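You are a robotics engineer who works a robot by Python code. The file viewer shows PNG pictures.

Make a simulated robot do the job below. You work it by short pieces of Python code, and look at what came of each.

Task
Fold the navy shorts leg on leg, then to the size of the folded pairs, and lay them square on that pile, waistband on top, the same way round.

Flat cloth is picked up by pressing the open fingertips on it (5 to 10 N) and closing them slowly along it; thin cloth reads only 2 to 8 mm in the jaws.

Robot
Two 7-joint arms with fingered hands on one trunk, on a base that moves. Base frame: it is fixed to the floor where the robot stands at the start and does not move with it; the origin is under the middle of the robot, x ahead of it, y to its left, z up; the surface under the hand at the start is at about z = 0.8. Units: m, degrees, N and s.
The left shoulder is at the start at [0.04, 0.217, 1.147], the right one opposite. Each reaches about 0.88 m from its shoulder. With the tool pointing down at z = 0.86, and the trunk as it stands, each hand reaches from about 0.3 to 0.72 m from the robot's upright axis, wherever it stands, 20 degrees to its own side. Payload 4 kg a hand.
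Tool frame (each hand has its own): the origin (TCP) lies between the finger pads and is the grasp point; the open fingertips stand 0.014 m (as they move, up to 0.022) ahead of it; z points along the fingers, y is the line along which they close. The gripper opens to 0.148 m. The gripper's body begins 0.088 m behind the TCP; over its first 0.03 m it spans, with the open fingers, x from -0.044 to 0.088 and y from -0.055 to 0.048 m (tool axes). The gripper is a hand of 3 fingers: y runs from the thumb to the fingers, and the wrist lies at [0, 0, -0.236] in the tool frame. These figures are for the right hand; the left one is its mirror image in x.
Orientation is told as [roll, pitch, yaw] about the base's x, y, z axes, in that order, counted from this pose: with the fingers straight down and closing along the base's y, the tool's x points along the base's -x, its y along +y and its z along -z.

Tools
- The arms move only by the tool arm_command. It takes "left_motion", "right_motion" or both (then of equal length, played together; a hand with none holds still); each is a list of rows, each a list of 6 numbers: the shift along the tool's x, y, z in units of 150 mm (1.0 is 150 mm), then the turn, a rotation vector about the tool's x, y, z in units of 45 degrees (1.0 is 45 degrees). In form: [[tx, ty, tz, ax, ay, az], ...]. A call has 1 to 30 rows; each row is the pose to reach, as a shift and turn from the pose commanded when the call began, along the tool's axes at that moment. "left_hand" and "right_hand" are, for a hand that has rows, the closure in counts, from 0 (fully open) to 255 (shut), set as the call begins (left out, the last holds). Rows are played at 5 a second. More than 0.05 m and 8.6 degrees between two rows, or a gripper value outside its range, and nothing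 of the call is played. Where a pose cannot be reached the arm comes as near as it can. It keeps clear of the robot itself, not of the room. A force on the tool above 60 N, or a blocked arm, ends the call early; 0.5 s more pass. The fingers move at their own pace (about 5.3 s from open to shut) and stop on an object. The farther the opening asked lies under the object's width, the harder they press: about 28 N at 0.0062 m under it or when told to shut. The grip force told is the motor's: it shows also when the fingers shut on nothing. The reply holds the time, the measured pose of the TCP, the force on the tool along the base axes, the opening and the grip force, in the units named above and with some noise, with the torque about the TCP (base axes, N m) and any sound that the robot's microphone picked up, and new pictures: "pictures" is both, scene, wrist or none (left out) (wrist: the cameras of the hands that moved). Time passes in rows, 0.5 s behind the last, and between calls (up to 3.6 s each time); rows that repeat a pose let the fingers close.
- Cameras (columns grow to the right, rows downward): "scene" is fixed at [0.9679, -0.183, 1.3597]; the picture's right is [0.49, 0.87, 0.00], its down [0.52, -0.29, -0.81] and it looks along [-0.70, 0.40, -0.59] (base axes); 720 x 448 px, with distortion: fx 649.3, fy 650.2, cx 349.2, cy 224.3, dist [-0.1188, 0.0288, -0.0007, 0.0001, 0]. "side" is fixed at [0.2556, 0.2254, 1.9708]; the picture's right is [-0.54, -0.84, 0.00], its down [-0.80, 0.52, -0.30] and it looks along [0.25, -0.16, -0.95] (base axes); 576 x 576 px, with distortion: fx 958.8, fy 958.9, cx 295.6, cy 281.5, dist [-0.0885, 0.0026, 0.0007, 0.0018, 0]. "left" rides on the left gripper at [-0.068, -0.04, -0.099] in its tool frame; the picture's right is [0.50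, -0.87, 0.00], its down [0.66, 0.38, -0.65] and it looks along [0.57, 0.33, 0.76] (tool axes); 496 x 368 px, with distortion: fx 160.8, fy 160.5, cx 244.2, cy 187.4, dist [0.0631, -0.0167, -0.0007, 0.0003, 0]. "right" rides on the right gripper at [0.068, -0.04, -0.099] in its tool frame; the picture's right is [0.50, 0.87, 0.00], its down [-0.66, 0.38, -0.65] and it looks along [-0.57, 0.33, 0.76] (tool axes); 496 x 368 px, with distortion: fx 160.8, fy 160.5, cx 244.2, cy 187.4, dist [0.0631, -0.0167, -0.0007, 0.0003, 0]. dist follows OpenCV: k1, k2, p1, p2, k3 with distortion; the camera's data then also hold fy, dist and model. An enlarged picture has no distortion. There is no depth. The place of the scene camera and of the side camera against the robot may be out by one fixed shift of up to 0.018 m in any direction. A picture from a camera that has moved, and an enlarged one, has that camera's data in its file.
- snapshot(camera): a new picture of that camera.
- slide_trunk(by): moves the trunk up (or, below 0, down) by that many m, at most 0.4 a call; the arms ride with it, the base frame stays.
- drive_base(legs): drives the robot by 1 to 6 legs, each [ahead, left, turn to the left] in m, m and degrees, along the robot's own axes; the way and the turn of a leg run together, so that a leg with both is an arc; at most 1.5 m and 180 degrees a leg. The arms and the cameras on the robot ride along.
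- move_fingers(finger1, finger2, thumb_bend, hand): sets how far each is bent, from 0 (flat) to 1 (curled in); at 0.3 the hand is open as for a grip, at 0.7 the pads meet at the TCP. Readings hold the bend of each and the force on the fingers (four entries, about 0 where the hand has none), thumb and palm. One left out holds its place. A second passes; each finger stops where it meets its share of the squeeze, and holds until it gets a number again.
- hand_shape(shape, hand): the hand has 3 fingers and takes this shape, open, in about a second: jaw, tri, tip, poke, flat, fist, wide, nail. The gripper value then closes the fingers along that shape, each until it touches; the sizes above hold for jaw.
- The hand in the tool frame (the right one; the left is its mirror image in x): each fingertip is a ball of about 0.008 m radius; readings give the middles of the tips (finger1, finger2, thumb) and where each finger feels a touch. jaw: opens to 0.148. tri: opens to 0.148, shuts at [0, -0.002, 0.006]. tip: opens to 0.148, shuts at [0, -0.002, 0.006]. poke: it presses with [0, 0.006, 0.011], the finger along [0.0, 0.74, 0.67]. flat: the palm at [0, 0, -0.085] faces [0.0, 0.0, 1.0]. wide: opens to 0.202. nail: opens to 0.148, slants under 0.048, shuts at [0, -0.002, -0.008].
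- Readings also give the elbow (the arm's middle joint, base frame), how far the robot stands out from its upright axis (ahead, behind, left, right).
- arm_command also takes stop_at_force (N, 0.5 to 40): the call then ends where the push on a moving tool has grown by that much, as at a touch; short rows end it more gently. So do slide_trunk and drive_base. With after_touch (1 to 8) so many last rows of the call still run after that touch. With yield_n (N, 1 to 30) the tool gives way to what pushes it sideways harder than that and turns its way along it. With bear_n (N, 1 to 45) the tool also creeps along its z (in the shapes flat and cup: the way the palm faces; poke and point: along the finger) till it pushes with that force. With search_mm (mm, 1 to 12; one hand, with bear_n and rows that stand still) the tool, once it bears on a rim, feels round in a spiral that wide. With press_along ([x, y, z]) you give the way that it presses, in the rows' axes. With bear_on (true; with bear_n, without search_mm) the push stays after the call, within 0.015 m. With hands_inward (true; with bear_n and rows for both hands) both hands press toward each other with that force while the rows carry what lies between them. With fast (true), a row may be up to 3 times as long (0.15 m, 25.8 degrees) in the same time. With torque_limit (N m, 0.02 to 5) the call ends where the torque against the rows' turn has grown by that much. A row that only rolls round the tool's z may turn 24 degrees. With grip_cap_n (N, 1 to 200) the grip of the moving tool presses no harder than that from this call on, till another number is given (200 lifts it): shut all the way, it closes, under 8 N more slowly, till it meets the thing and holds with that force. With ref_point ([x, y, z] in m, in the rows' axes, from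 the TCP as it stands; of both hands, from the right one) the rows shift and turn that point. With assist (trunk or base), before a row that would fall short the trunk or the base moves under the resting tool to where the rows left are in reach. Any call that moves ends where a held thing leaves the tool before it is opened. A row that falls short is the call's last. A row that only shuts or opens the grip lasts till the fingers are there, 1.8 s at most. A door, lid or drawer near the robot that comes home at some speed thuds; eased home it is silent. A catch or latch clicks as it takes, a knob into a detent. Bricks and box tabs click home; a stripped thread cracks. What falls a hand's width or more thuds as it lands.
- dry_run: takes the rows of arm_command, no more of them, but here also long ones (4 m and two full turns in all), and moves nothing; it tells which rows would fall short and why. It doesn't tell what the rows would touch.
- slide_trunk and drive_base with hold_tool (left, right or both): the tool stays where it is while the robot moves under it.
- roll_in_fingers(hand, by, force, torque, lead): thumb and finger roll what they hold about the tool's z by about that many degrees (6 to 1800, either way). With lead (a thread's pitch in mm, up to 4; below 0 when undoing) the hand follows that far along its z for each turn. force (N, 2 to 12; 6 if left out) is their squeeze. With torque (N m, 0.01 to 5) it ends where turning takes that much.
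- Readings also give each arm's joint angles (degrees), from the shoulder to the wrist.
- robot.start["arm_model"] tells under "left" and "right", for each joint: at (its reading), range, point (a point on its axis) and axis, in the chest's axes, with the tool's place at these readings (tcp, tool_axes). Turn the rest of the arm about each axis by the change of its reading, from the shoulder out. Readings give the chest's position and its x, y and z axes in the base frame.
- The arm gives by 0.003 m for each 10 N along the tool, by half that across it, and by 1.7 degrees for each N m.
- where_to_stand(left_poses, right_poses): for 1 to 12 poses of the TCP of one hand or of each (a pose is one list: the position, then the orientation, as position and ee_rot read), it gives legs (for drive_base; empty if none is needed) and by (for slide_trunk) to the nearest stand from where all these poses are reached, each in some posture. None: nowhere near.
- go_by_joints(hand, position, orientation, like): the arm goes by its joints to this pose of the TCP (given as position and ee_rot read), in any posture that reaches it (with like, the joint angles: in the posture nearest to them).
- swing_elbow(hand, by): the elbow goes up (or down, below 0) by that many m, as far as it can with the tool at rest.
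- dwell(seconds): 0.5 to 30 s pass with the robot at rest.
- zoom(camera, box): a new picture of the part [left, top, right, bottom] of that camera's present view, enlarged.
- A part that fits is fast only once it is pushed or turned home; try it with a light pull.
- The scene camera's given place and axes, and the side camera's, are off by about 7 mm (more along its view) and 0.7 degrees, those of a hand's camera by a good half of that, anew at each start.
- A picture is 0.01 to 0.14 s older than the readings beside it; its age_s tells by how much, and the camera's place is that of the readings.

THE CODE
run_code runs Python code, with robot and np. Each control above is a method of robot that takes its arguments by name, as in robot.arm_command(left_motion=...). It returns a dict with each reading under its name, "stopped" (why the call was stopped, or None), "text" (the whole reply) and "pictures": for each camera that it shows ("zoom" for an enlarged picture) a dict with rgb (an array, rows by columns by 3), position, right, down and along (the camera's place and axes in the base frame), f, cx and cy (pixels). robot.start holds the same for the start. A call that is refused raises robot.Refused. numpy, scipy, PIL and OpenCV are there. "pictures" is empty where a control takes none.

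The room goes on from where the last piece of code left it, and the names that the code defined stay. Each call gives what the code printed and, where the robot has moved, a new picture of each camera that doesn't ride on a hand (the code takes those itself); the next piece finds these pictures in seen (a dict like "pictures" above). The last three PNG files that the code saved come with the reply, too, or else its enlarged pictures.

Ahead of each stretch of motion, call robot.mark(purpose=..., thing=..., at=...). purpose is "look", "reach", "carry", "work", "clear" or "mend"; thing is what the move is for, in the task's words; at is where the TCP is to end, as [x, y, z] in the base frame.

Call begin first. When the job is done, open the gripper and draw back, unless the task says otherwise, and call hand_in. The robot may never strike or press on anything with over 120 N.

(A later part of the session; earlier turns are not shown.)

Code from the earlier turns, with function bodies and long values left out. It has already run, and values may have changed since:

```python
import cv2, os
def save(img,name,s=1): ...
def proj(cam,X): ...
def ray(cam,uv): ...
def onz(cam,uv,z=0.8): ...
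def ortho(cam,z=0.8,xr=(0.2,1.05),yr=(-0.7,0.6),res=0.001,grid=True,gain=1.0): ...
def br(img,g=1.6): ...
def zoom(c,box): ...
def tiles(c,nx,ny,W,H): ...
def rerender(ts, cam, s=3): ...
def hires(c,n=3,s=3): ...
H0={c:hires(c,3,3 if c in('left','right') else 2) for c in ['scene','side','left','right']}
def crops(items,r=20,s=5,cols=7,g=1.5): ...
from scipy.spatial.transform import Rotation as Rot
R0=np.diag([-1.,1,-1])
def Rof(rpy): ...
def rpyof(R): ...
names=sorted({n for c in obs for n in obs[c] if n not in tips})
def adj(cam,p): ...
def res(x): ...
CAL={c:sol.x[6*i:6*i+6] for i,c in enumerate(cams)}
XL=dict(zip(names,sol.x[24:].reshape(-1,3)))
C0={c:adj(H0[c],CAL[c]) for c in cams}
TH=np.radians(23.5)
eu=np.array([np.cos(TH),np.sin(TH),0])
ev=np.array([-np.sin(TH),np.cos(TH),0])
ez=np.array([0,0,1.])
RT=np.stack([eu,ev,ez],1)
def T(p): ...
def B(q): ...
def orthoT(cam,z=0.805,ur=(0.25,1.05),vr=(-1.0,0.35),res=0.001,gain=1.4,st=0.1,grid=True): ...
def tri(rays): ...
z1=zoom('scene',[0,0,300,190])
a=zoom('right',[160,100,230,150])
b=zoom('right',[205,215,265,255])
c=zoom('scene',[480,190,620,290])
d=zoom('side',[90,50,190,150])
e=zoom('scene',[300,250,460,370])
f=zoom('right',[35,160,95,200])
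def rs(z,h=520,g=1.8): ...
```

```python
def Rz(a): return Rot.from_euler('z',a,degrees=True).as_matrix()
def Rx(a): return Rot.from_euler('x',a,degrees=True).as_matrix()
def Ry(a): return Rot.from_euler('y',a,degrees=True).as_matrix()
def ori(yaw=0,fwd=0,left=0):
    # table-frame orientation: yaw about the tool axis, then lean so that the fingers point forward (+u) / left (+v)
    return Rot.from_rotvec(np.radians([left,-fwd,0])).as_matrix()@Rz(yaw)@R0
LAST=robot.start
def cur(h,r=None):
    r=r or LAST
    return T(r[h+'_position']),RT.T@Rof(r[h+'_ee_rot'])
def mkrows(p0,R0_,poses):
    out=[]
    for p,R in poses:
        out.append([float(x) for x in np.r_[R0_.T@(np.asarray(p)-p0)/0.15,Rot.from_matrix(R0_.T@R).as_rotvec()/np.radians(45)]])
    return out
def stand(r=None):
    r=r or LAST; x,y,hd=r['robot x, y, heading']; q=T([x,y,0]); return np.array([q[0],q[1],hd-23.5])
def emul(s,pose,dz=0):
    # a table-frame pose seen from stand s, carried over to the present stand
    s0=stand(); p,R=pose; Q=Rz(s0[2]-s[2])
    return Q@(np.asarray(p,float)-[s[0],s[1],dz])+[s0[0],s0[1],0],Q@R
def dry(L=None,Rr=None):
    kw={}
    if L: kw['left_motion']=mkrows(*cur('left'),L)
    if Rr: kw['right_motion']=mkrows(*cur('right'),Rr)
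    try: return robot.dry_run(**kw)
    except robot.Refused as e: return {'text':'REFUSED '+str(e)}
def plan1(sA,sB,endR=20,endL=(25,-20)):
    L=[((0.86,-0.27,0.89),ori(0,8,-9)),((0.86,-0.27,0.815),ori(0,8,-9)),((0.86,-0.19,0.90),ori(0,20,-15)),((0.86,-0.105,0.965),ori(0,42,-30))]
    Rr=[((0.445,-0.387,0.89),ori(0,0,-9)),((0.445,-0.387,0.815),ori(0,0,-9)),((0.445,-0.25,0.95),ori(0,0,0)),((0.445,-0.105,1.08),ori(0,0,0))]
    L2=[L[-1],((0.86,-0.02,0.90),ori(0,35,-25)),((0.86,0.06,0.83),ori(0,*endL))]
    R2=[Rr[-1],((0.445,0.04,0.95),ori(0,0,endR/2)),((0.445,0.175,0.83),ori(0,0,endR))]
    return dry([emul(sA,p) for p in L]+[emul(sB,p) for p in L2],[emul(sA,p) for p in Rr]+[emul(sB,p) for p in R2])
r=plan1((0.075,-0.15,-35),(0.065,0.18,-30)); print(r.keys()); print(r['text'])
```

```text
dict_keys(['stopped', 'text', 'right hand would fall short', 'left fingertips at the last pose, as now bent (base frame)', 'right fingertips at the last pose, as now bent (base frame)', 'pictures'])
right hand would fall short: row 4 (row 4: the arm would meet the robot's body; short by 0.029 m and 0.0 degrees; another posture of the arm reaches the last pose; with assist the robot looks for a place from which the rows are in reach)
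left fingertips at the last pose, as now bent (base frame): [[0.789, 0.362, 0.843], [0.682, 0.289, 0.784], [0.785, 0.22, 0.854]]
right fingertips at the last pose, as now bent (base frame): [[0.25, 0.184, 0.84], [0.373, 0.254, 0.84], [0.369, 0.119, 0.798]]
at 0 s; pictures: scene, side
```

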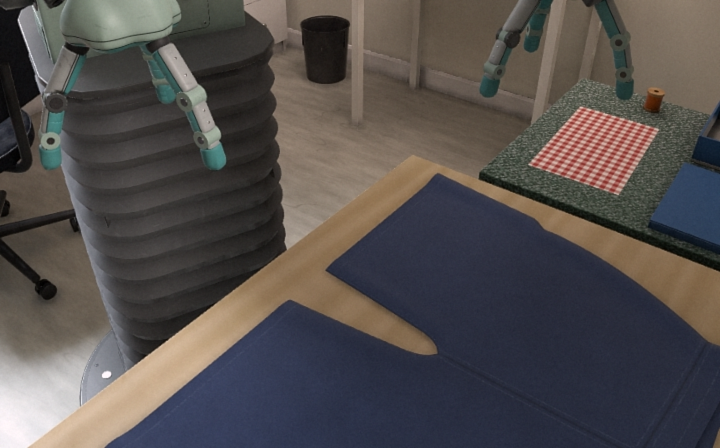

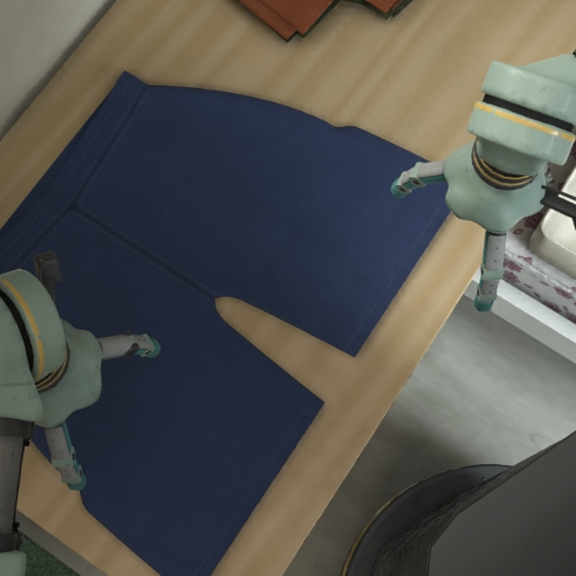

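```python
def short(r): return {k:v for k,v in r.items() if k not in('text','pictures','stopped') and 'fingertips' not in k} or r['text'][:200]
print('same point',short(dry([((0.5,-0.2,0.9),ori())],[((0.5,-0.22,0.9),ori())])))
def plan1(sA,sB,endR=20,endL=(25,-20),pickf=8):
    L=[((0.86,-0.27,0.89),ori(0,pickf,-9)),((0.86,-0.27,0.815),ori(0,pickf,-9)),((0.86,-0.20,0.89),ori(0,20,-15)),((0.86,-0.125,0.95),ori(0,40,-28))]
    Rr=[((0.445,-0.387,0.89),ori(0,0,-9)),((0.445,-0.387,0.815),ori(0,0,-9)),((0.445,-0.27,0.93),ori(0,0,0)),((0.445,-0.15,1.04),ori(0,0,0))]
    L2=[L[-1],((0.86,-0.02,0.90),ori(0,35,-25)),((0.86,0.06,0.83),ori(0,*endL))]
    R2=[Rr[-1],((0.445,0.04,0.95),ori(0,0,endR/2)),((0.445,0.175,0.83),ori(0,0,endR))]
    return short(dry([emul(sA,p) for p in L]+[emul(sB,p) for p in L2],[emul(sA,p) for p in Rr]+[emul(sB,p) for p in R2]))
for sA,sB,eR in [((0.075,-0.15,-33),(0.065,0.18,-30),20),((0.075,-0.15,-33),(0.065,0.18,-30),0),((0.075,-0.15,-33),(0.065,0.14,-25),10),((0.075,-0.15,-33),(0.065,0.18,-22),0),((0.075,-0.15,-33),(0.065,0.10,-25),20)]:
    print(sA,sB,eR,plan1(sA,sB,eR))
# fold 2
for f in (20,25,30,35):
    s=(0.10,-0.005,0)
    L=[((0.86,0.06,0.89),ori(180,f,9)),((0.86,0.06,0.815),ori(180,f,9))]
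    Rr=[((0.86,-0.075,0.89),ori(0,f,-9)),((0.86,-0.075,0.815),ori(0,f,-9))]
    print('fold2',f,short(dry([emul(s,((0.6,0.15,0.95),ori(90,f,0)))]+[emul(s,p) for p in L],[emul(s,((0.6,-0.15,0.95),ori(0,f,0)))]+[emul(s,p) for p in Rr])))
    print('fold2 other way',f,short(dry([emul(s,((0.6,0.15,0.95),ori(-90,f,0)))]+[emul(s,p) for p in L],[emul(s,((0.6,-0.15,0.95),ori(0,f,0)))]+[emul(s,p) for p in Rr])))
```

```text
same point {'left hand would fall short': 'row 1 (row 1: the arm would meet the other arm; short by 0.074 m and 5.0 degrees; another posture of the arm reaches the last pose; with assist the robot looks for a place from which the rows are in reach)', 'right hand would fall short': 'row 1 (row 1: the arm would meet the other arm; short by 0.031 m and 3.0 degrees; another posture of the arm reaches the last pose; with assist the robot looks for a place from which the rows are in reach)'}
(0.075, -0.15, -33) (0.065, 0.18, -30) 20 {'left hand would fall short': 'row 2 (row 2: the arm is stretched; short by 0.075 m and 0.0 degrees; another posture of the arm reaches the last pose; with assist the robot looks for a place from which the rows are in reach)'}
(0.075, -0.15, -33) (0.065, 0.18, -30) 0 {'left hand would fall short': 'row 2 (row 2: the arm is stretched; short by 0.075 m and 0.0 degrees; another posture of the arm reaches the last pose; with assist the robot looks for a place from which the rows are in reach)'}
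(0.075, -0.15, -33) (0.065, 0.14, -25) 10 {'left hand would fall short': 'row 2 (row 2: the arm is stretched; short by 0.075 m and 0.0 degrees; another posture of the arm reaches the last pose; with assist the robot looks for a place from which the rows are in reach)'}
(0.075, -0.15, -33) (0.065, 0.18, -22) 0 {'left hand would fall short': 'row 2, 5, 6 (row 2: the arm is stretched; short by 0.075 m and 0.0 degrees; another posture of the arm reaches the last pose; with assist the robot looks for a place from which the rows are in reach)'}
(0.075, -0.15, -33) (0.065, 0.1, -25) 20 {'left hand would fall short': 'row 2 (row 2: the arm is stretched; short by 0.075 m and 0.0 degrees; another posture of the arm reaches the last pose; with assist the robot looks for a place from which the rows are in reach)'}
fold2 20 {'left hand would fall short': 'row 2, 3 (row 2: the arm would meet the other arm; short by 0.048 m and 15.0 degrees; no clear posture reaches the last pose from here; it does with the base 0.1 m ahead and 0.0 to the left; it does with the tool turned by [1.0, -30.0, -5.0] degrees about the base axes; with assist the robot looks for a place from which the rows are in reach)', 'right hand would fall short': 'row 2, 3 (row 2: the arm would meet the other arm; short by 0.041 m and 2.0 degrees; no clear posture reaches the last pose from here; it does with the base 0.1 m ahead and 0.0 to the left; it does with the tool turned by [19.0, -20.0, 10.0] degrees about the base axes; with assist the robot looks for a place from which the rows are in reach)'}
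fold2 other way 20 {'left hand would fall short': 'row 2, 3 (row 2: the arm would meet the other arm; short by 0.03 m and 28.0 degrees; no clear posture reaches the last pose from here; it does with the base 0.1 m ahead and 0.0 to the left; it does with the tool turned by [1.0, -30.0, -5.0] degrees about the base axes; with assist the robot looks for a place from which the rows are in reach)', 'right hand would fall short': 'row 2, 3 (row 2: the arm is stretched; short by 0.019 m and 0.0 degrees; no clear posture reaches the last pose from here; it does with the base 0.1 m ahead and 0.0 to the left; it does with the tool turned by [19.0, -20.0, 10.0] degrees about the base axes; with assist the robot looks for a place from which the rows are in reach)'}
fold2 25 {'left hand would fall short': 'row 2, 3 (row 2: the arm would meet the other arm; short by 0.046 m and 14.0 degrees; no clear posture reaches the last pose from here; it does with the base 0.1 m ahead and 0.0 to the left; it does with the tool turned by [1.0, -30.0, -5.0] degrees about the base axes; with assist the robot looks for a place from which the rows are in reach)', 'right hand would fall short': 'row 2, 3 (row 2: the arm would meet the other arm; short by 0.042 m and 2.0 degrees; the last pose is in reach with the trunk moved by -0.1 m; with assist the robot looks for a place from which the rows are in reach)'}
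fold2 other way 25 {'left hand would fall short': 'row 2, 3 (row 2: the arm would meet the other arm; short by 0.027 m and 25.0 degrees; no clear posture reaches the last pose from here; it does with the base 0.1 m ahead and 0.0 to the left; it does with the tool turned by [1.0, -30.0, -5.0] degrees about the base axes; with assist the robot looks for a place from which the rows are in reach)', 'right hand would fall short': 'row 2, 3 (row 2: the arm would meet the other arm; short by 0.026 m and 1.0 degrees; the last pose is in reach with the trunk moved by -0.1 m; with assist the robot looks for a place from which the rows are in reach)'}
fold2 30 {'left hand would fall short': 'row 2 (row 2: the arm would meet the other arm; short by 0.035 m and 11.0 degrees; another posture of the arm reaches the last pose; with assist the robot looks for a place from which the rows are in reach)', 'right hand would fall short': 'row 2 (row 2: the arm would meet the other arm; short by 0.035 m and 1.0 degrees; another posture of the arm reaches the last pose; with assist the robot looks for a place from which the rows are in reach)'}
fold2 other way 30 {'left hand would fall short': 'row 2 (row 2: the arm would meet the other arm; short by 0.021 m and 20.0 degrees; another posture of the arm reaches the last pose; with assist the robot looks for a place from which the rows are in reach)'}
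fold2 35 {'left hand would fall short': 'row 2 (row 2: the arm would meet the other arm; short by 0.035 m and 11.0 degrees; another posture of the arm reaches the last pose; with assist the robot looks for a place from which the rows are in reach)', 'right hand would fall short': 'row 2 (row 2: the arm would meet the other arm; short by 0.035 m and 1.0 degrees; another posture of the arm reaches the last pose; with assist the robot looks for a place from which the rows are in reach)'}
fold2 other way 35 {'left hand would fall short': 'row 2 (row 2: the arm would meet the other arm; short by 0.021 m and 19.0 degrees; another posture of the arm reaches the last pose; with assist the robot looks for a place from which the rows are in reach)', 'right hand would fall short': 'row 2 (row 2: the arm would meet the other arm; short by 0.018 m and 0.0 degrees; another posture of the arm reaches the last pose; with assist the robot looks for a place from which the rows are in reach)'}
at 0 s; pictures: scene, side
```

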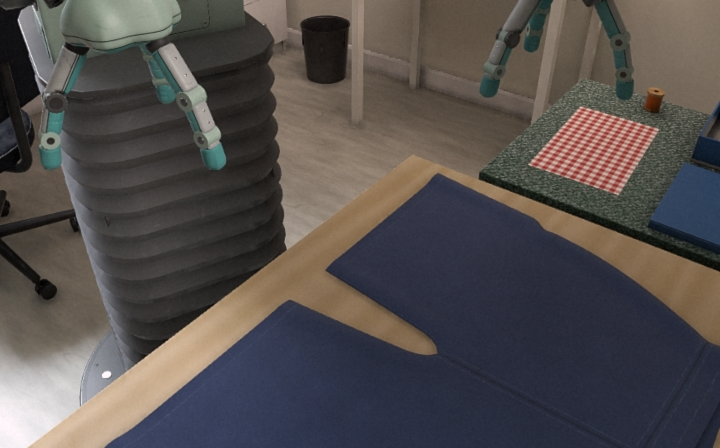

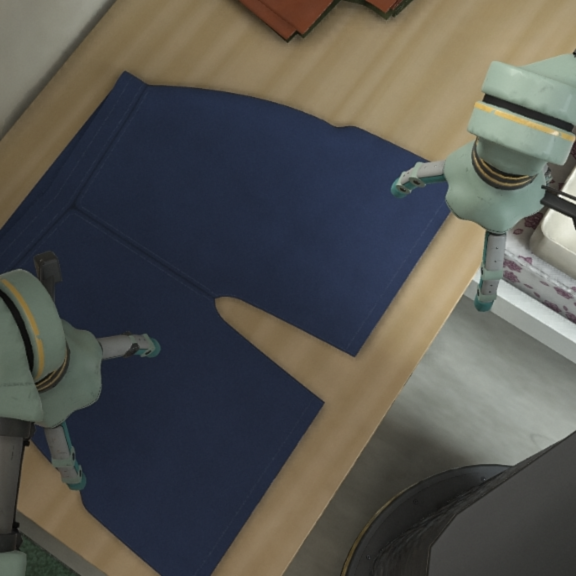

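```python
def brief(r):
    global LAST
    LAST=r
    print('t',r['t'],'stopped:',r['stopped'],'stand',stand(r).round(3),'chest z',r['chest position'][2])
    for h in('left','right'):
        p,R=cur(h,r)
        print(' ',h,'p',p.round(4),'dir',R[:,2].round(2),'F',T(r[h+'_force']).round(1),'w',r[h+'_gripper_width'],'gf',r[h+'_grip_force'],'bend',r[h+'_bend'],'ff',r[h+'_finger forces'],'elbow',T(r[h+'_elbow']).round(2))
    known=('left_','right_','t','stopped','text','pictures','trunk travel','robot x','stands out','chest ')
    for k,v in r.items():
        if not(k=='t' or k.startswith(tuple(x for x in known if x!='t'))): print('  *',k,v)
    return r
def leg_to(s):
    s0=stand(); d=Rz(-s0[2])@np.array([s[0]-s0[0],s[1]-s0[1],0]); return d[0],d[1],s[2]-s0[2]
def arc_leg(s):
    # body-frame way that, run together with the turn, ends at stand s
    a,l,t=leg_to(s); th=np.radians(t)
    if abs(th)<1e-4: return [float(a),float(l),float(t)]
    V=np.array([[np.sin(th),-(1-np.cos(th))],[1-np.cos(th),np.sin(th)]])/th
    q=np.linalg.solve(V,[a,l]); return [float(q[0]),float(q[1]),float(t)]
sA=(0.072,-0.15,-33)
print(plan1(sA,(0.06,0.17,-30),10,pickf=18), leg_to(sA),arc_leg(sA))
robot.mark(purpose='reach',thing='navy shorts',at=[float(x) for x in B([0.445,-0.387,0.815])])
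r=robot.move_fingers(finger1=0.68,finger2=0.68,thumb_bend=0.47,hand='right'); brief(r); print(r['right_fingertips'])
r=robot.move_fingers(finger1=0.68,finger2=0.68,thumb_bend=0.47,hand='left'); brief(r); print(r['left_fingertips'],r['right_fingertips'])
print(r['text'])
H1=hires('right',3,3); save(br(H1['rgb'],1.4),'a.png')
```

```text
{'every row is in reach': ''} (np.float64(0.12532942528115665), np.float64(-0.10803050173394763), np.float64(-9.399999999999999)) [0.1339099785965738, -0.09750724832293405, -9.399999999999999]
t 2.2 stopped: None stand [  0.     -0.001 -23.6  ] chest z 1.1465
  left p [0.5999 0.0961 1.07  ] dir [-0. -0. -1.] F [ 0.1 -0.1  0.2] w 0.1479 gf 0.1 bend [0.3, 0.3, 0.3] ff [0.0, 0.0, 0.0, 0.0, 0.0, 0.1] elbow [0.44 0.33 1.27]
  right p [ 0.3674 -0.2623  1.0768] dir [-0.  0. -1.] F [-0.1 -0.3  0.4] w 0.0428 gf 0.1 bend [0.68, 0.68, 0.47] ff [0.0, 0.0, 0.0, 0.0, 0.0, 0.0] elbow [ 0.19 -0.47  1.25]
[[0.0116, 0.0062, 0.0062], [-0.0117, 0.0052, 0.006], [0.0003, -0.0511, 0.0061]]
t 4.3 stopped: None stand [  0.     -0.001 -23.6  ] chest z 1.1465
  left p [0.5977 0.0962 1.0713] dir [-0. -0. -1.] F [ 0.3 -0.1 -0.2] w 0.0423 gf 0.0 bend [0.68, 0.68, 0.47] ff [0.0, 0.0, 0.1, 0.1, 0.1, 0.1] elbow [0.44 0.33 1.27]
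  right p [ 0.3674 -0.2623  1.0768] dir [-0.  0. -1.] F [-0.3 -0.2  0.2] w 0.0428 gf 0.1 bend [0.68, 0.68, 0.47] ff [0.1, 0.1, 0.0, 0.1, 0.0, 0.1] elbow [ 0.19 -0.47  1.25]
[[-0.0103, 0.0063, 0.006], [0.0102, 0.0058, 0.0065], [-0.0001, -0.0498, 0.007]] [[0.0116, 0.0062, 0.0062], [-0.0117, 0.0052, 0.006], [0.0003, -0.0511, 0.0061]]
t: 4.3
left_position: [0.5098, 0.3266, 1.0713]
left_ee_rot: [-0.1, 0.1, 0.0]
left_force: [0.3, 0.0, -0.2]
left_mean force: [0.0, -0.2, 0.08]
left_wrist_torque: [0.01, 0.06, 0.01]
left_gripper_width: 0.0423
left_grip_force: 0.0
left_shape: fingers
left_bend: [0.68, 0.68, 0.47]
left_finger forces: [0.0, 0.0, 0.1, 0.1, 0.1, 0.1]
left_fingertips: [[-0.0103, 0.0063, 0.006], [0.0102, 0.0058, 0.0065], [-0.0001, -0.0498, 0.007]]
left_joint angles: [119.7, 49.1, -106.7, 89.1, -111.4, 118.9, -92.0]
left_elbow: [0.271, 0.474, 1.269]
right_position: [0.4415, -0.094, 1.0768]
right_ee_rot: [0.0, 0.2, -0.1]
right_force: [-0.2, -0.3, 0.2]
right_mean force: [-0.07, -0.24, 0.32]
right_wrist_torque: [0.08, -0.06, -0.01]
right_gripper_width: 0.0428
right_grip_force: 0.1
right_shape: fingers
right_bend: [0.68, 0.68, 0.47]
right_finger forces: [0.1, 0.1, 0.0, 0.1, 0.0, 0.1]
right_fingertips: [[0.0116, 0.0062, 0.0062], [-0.0117, 0.0052, 0.006], [0.0003, -0.0511, 0.0061]]
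right_joint angles: [107.2, 27.2, -81.8, 104.3, -115.7, 126.4, 125.6]
right_elbow: [0.362, -0.357, 1.251]
trunk travel left (down, up): [-0.318, 0.188]
robot x, y, heading: [0.0007, -0.0006, -0.1]
stands out: [0.6, 0.28, 0.55, 0.42]
chest position: [0.0052, 0.001, 1.1465]
chest axes: [[1.0, 0.0, -0.0045], [0.0, 1.0, -0.0009], [0.0045, 0.0009, 1.0]]
at 4 s; pictures: scene, side, a.png
```

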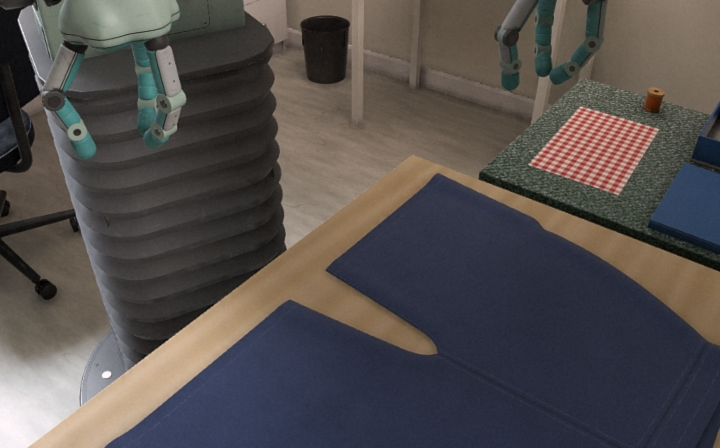

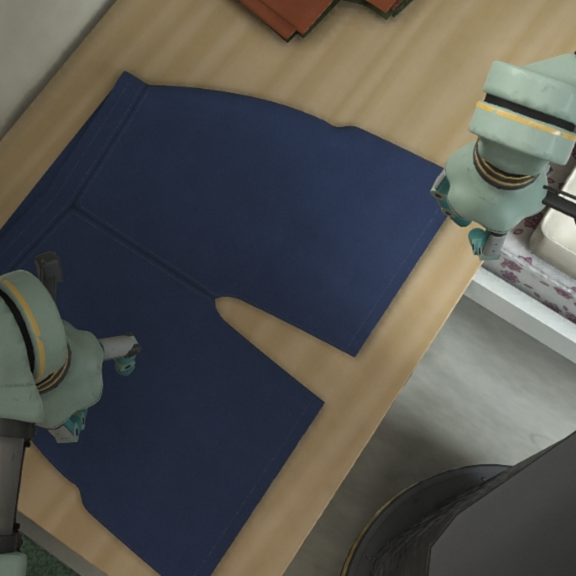

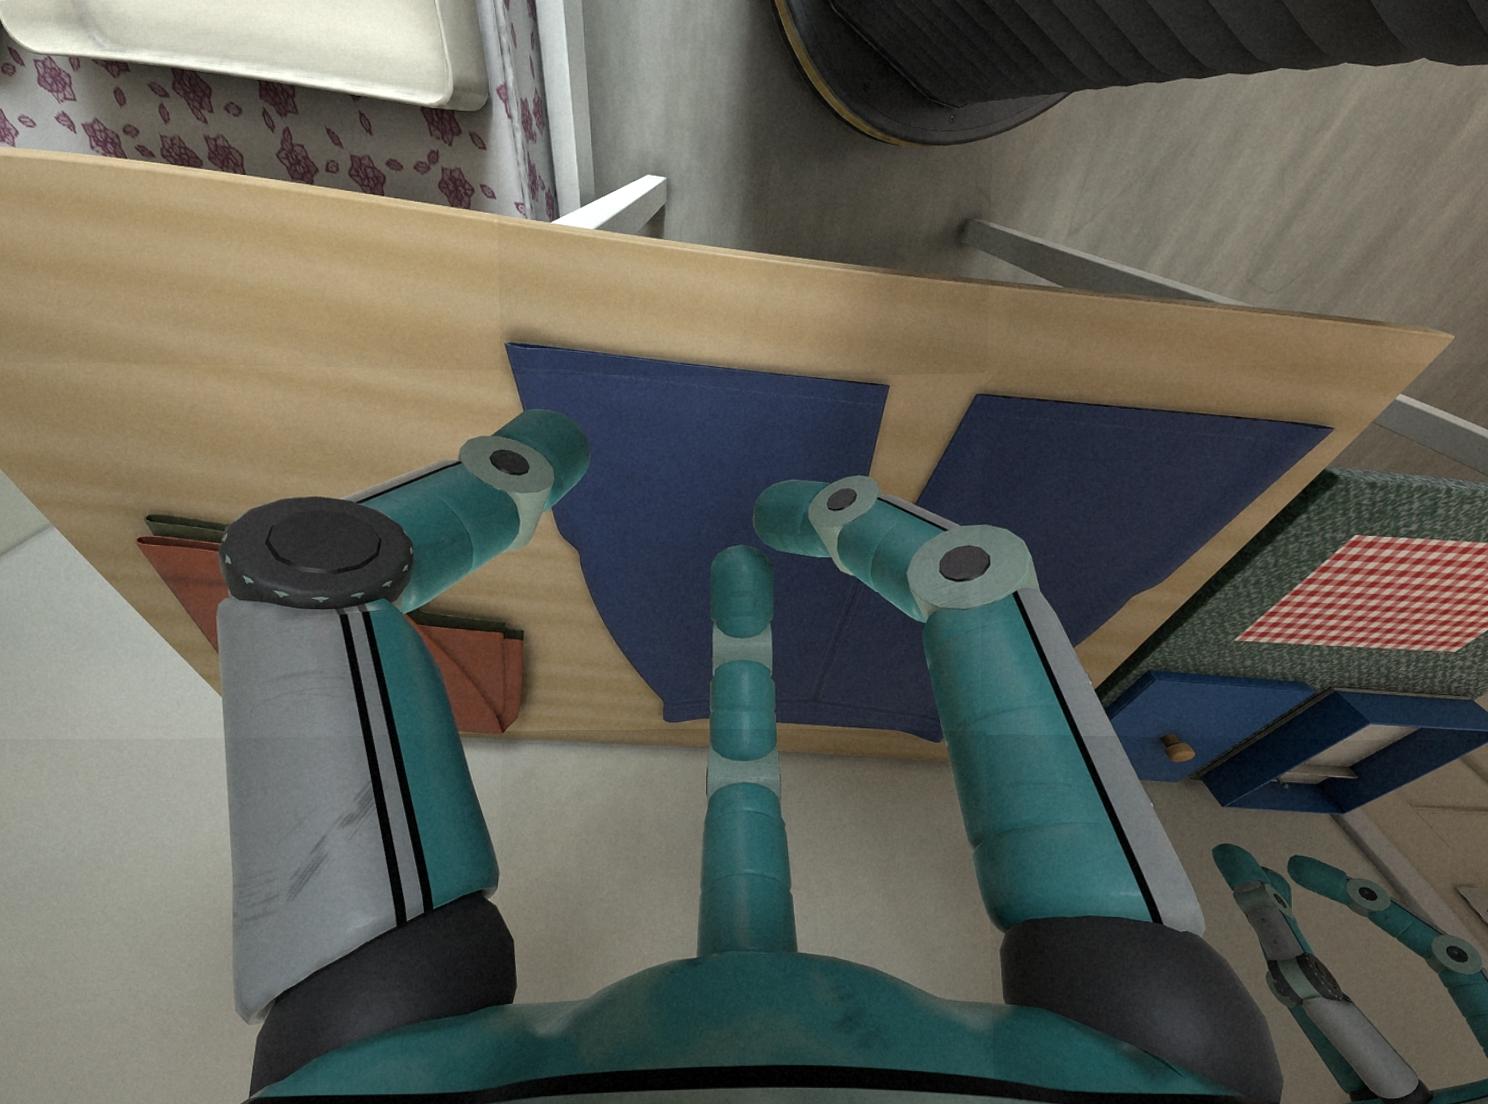

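```python
def plan1(sA,sB,pickf=22,endR=10,endL=(25,-20),mR=-0.15):
    L=[((0.86,-0.27,0.89),ori(0,pickf,5)),((0.86,-0.27,0.812),ori(0,pickf,5)),((0.86,-0.20,0.89),ori(0,30,-12)),((0.86,-0.125,0.95),ori(0,40,-28))]
    Rr=[((0.445,-0.387,0.89),ori(0,0,2)),((0.445,-0.387,0.812),ori(0,0,2)),((0.445,-0.27,0.93),ori(0,0,0)),((0.445,mR,1.04),ori(0,0,0))]
    L2=[L[-1],((0.86,-0.02,0.90),ori(0,35,-25)),((0.86,0.06,0.83),ori(0,*endL))]
    R2=[Rr[-1],((0.445,0.04,0.95),ori(0,0,endR/2)),((0.445,0.175,0.83),ori(0,0,endR))]
    return short(dry([emul(sA,p) for p in L]+[emul(sB,p) for p in L2],[emul(sA,p) for p in Rr]+[emul(sB,p) for p in R2]))
for sA,pf in [((0.072,-0.15,-33),22),((0.072,-0.16,-35),20),((0.072,-0.16,-35),17),((0.072,-0.17,-36),18)]:
    print(sA,pf,plan1(sA,(0.06,0.17,-32),pf))
```

```text
(0.072, -0.15, -33) 22 {'every row is in reach': ''}
(0.072, -0.16, -35) 20 {'every row is in reach': ''}
(0.072, -0.16, -35) 17 {'every row is in reach': ''}
(0.072, -0.17, -36) 18 {'right hand would fall short': "row 4 (row 4: the arm would meet the robot's body; short by 0.004 m and 0.0 degrees; another posture of the arm reaches the last pose; with assist the robot looks for a place from which the rows are in reach)"}
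at 4 s; pictures: scene, side
```

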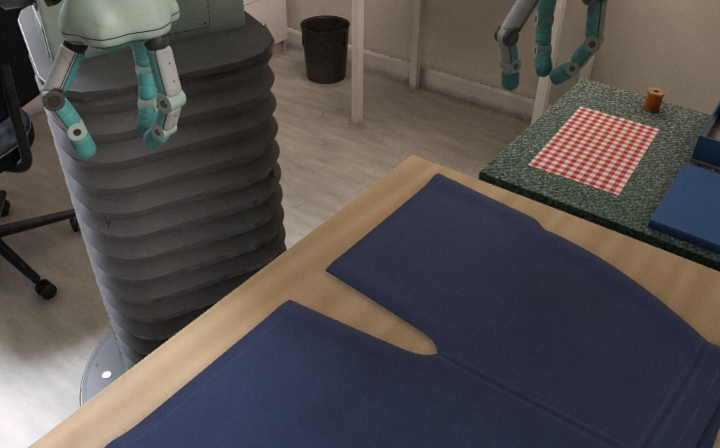

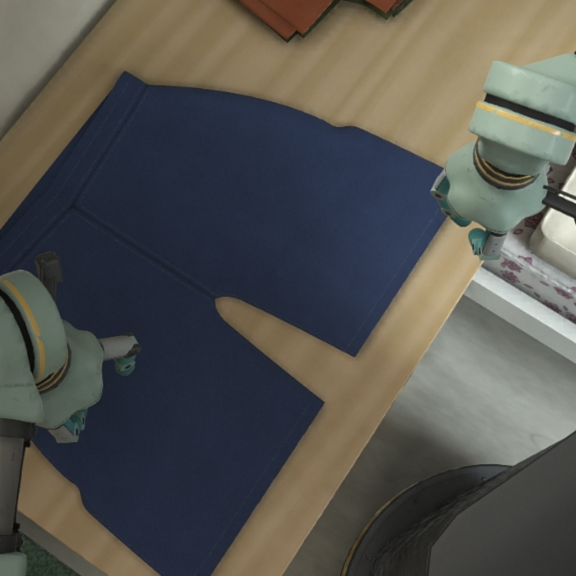

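```python
sA=(0.072,-0.158,-35)
r=robot.drive_base(legs=[arc_leg(sA)]); brief(r)
def cal(c,cam,r=None):
    return adj(cam,CAL[c]) if c in('side','scene') else cam
H1=hires('right',3,3); save(br(H1['rgb'],1.4),'a.png')
H1l=hires('left',3,3); save(br(H1l['rgb'],1.4),'b.png')
save(orthoT(H1,0.835,ur=(0.5,1.05),vr=(-0.95,-0.3),res=0.0006,st=0.05),'c.png')
```

```text
t 6.6 stopped: None stand [  0.071  -0.154 -35.2  ] chest z 1.1465
  left p [ 0.6753 -0.1814  1.0718] dir [-0. -0. -1.] F [ 0.1 -0.1 -0.3] w 0.0423 gf 0.0 bend [0.68, 0.68, 0.47] ff [0.0, 0.1, 0.1, 0.0, 0.1, 0.0] elbow [0.57 0.08 1.27]
  right p [ 0.3778 -0.4862  1.0772] dir [-0.  0. -1.] F [-0.  -0.9 -0.2] w 0.0428 gf 0.1 bend [0.68, 0.68, 0.47] ff [0.0, 0.1, 0.1, 0.0, 0.0, 0.0] elbow [ 0.16 -0.66  1.25]
at 7 s; pictures: scene, side, a.png, b.png, c.png
```

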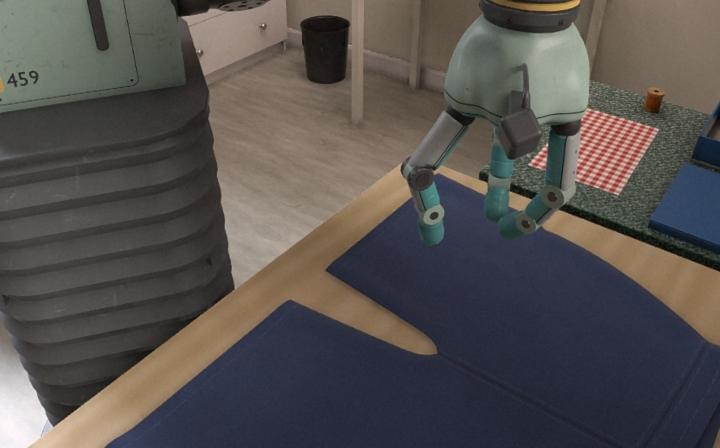

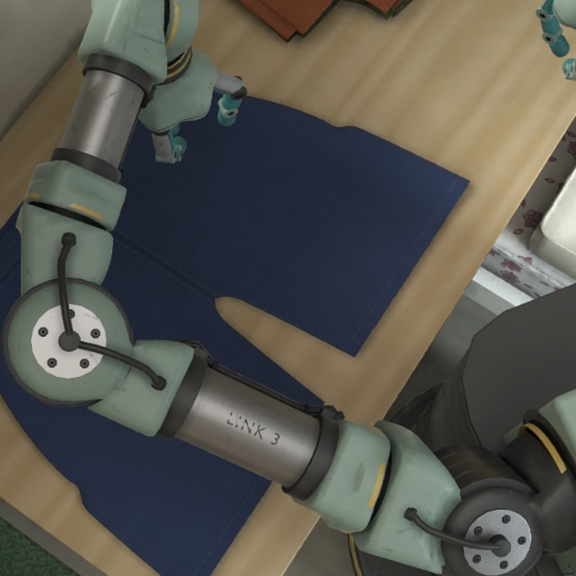

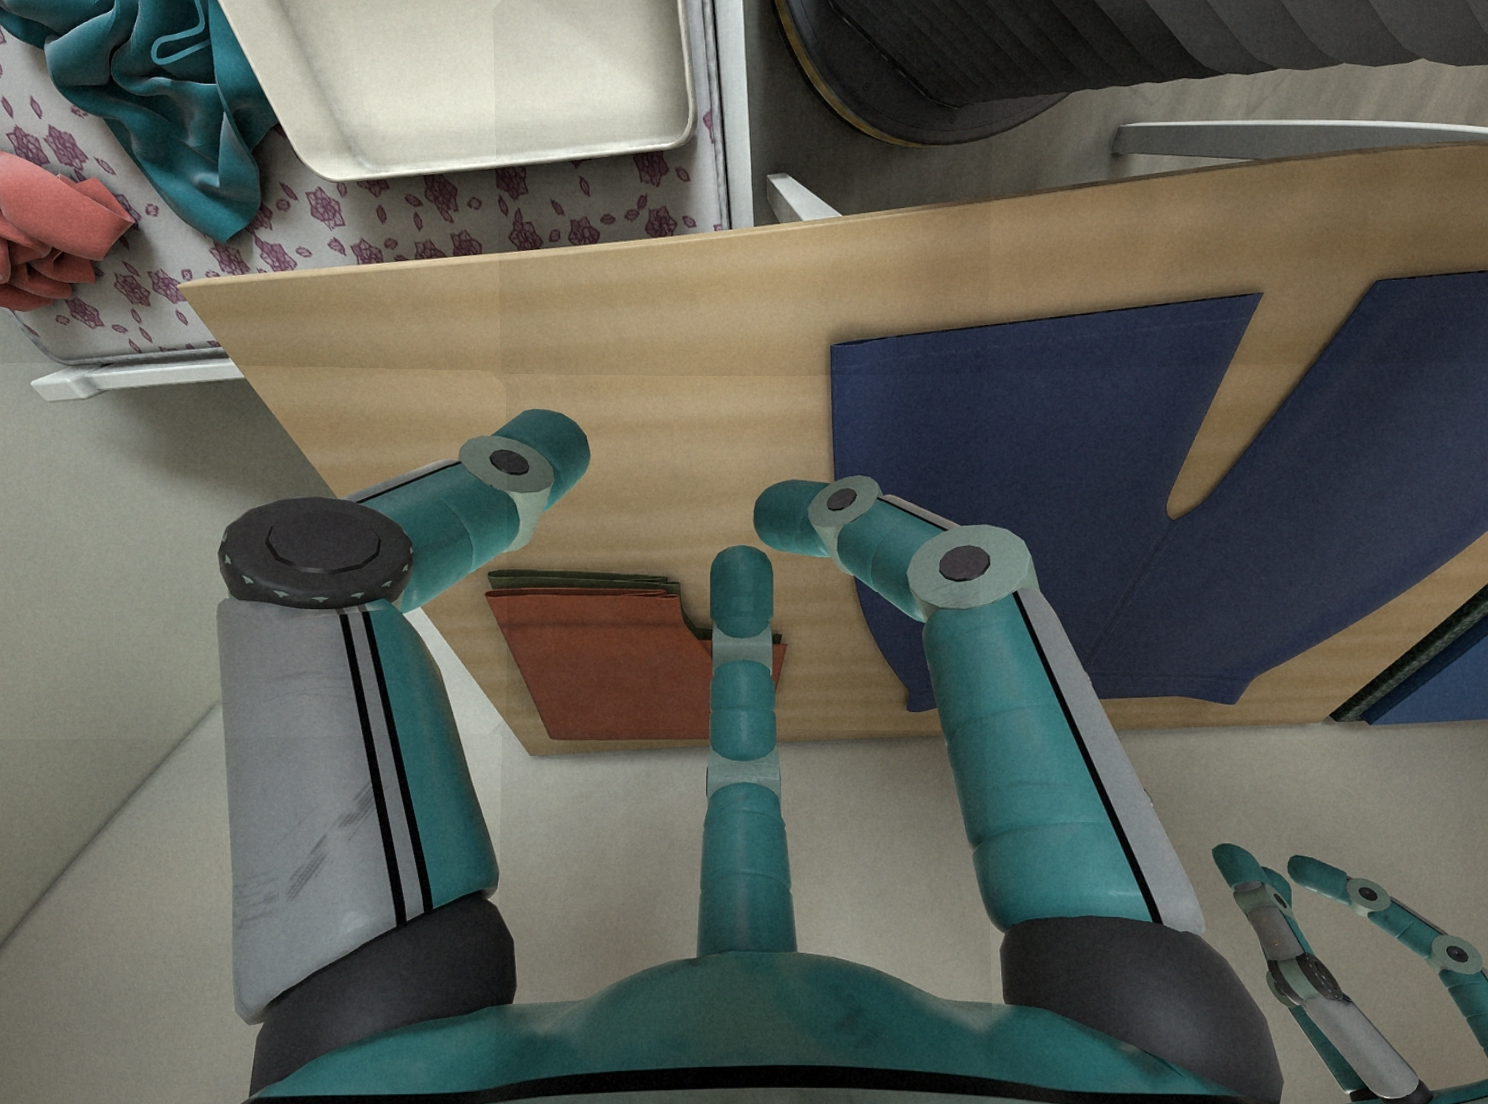

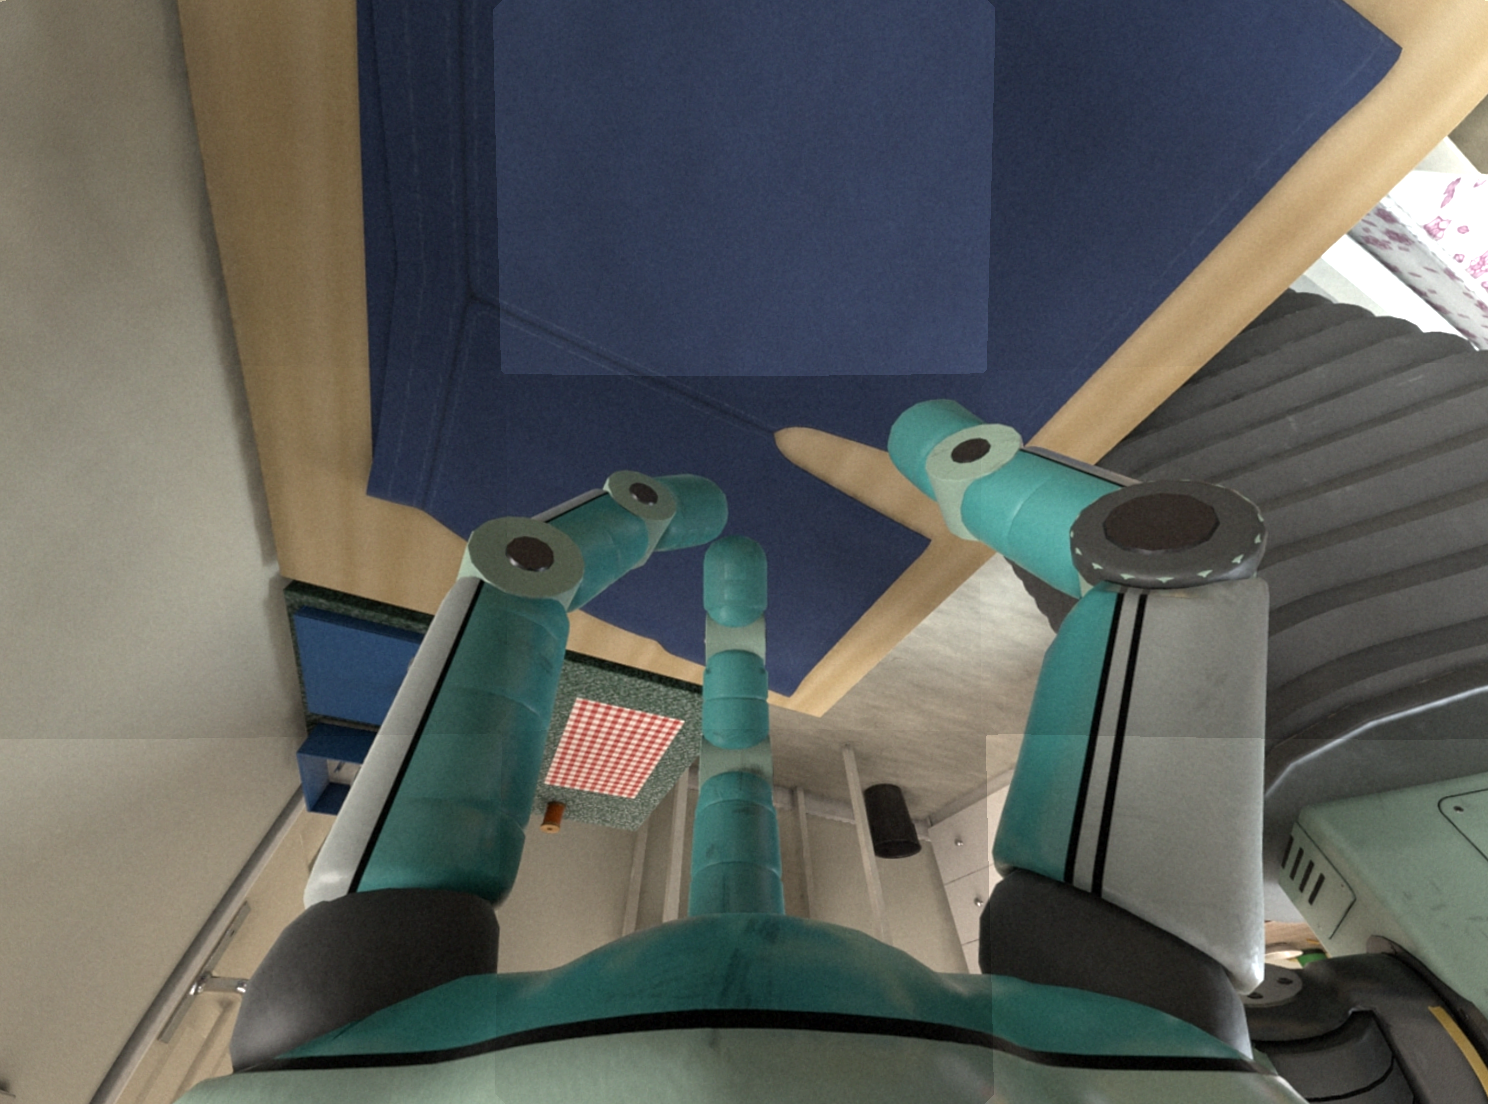

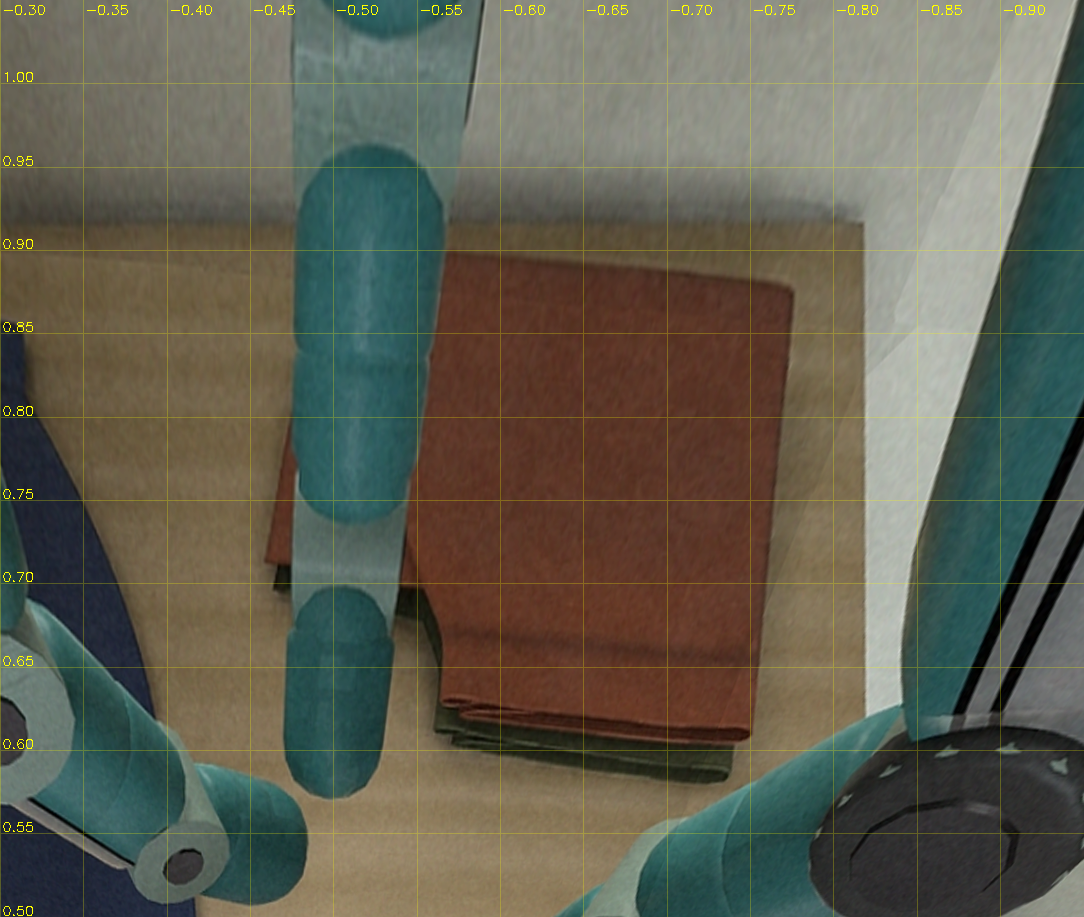

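```python
ZP=zoom('right',[150,180,275,255]); 
print(ZP['rgb'].shape)
save(br(ZP['rgb'],1.7),'a.png',3)
o1={'Rout':(832,344),'Rin':(1263,293),'Lin':(1377,281),'crotch':(1173,520),'tnr':(179,287),'tfr':(532,756),'redNR':(485,594),'redFR':(551,739),'redWL':(680,596),'pileA':(787,645),'grNR':(488,576)}
o0={'redNR':(133,540),'grNR':(143,517),'redFL':(502,731)}
o1l={'Rout':(1402,48),'crotch':(775,433),'Lin':(932,541),'Lout':(789,696),'tc':(822,716),'wL':(367,494),'junc':(473,300),'g_nr':(685,721),'g_fr':(577,698)}
save(crops([(H1['rgb'],n,p) for n,p in o1.items()]+[(H0['right']['rgb'],'0'+n,p) for n,p in o0.items()]+[(H1l['rgb'],'l'+n,p) for n,p in o1l.items()]),'b.png')
for n in('Rin','Lin','crotch','pileA'): print(n,T(onz(H1,o1[n],XL[n][2])[0]),T(XL[n]))
for n in('crotch','Lin','Lout','tc','junc','g_nr'): print('l',n,T(onz(H1l,o1l[n],XL[n][2])[0]),T(XL[n]))
print(T(onz(H1,[o1['tnr'],o1['tfr']],0.8)))
```

```text
(369, 496, 3)
Rin [ 0.4156 -0.1362  0.8035] [ 0.4156 -0.1388  0.8035]
Lin [ 0.4156 -0.067   0.8035] [ 0.4158 -0.0706  0.8035]
crotch [ 0.6049 -0.1019  0.803 ] [ 0.6044 -0.1052  0.803 ]
pileA [ 0.737 -0.457  0.817] [ 0.7323 -0.4609  0.817 ]
l crotch [ 0.6029 -0.1057  0.803 ] [ 0.6044 -0.1052  0.803 ]
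l Lin [ 0.4129 -0.0702  0.8035] [ 0.4158 -0.0706  0.8035]
l Lout [0.4144 0.2084 0.8093] [0.4157 0.21   0.8093]
l tc [0.3415 0.2433 0.7996] [0.3464 0.2451 0.7996]
l junc [ 0.8296 -0.1053  0.8101] [ 0.8307 -0.1036  0.8101]
l g_nr [0.5107 0.3343 0.8007] [0.5131 0.3333 0.8007]
[[ 0.3476 -0.8531  0.8   ]
 [ 0.9815 -0.8499  0.8   ]]
at 7 s; pictures: a.png, b.png
```

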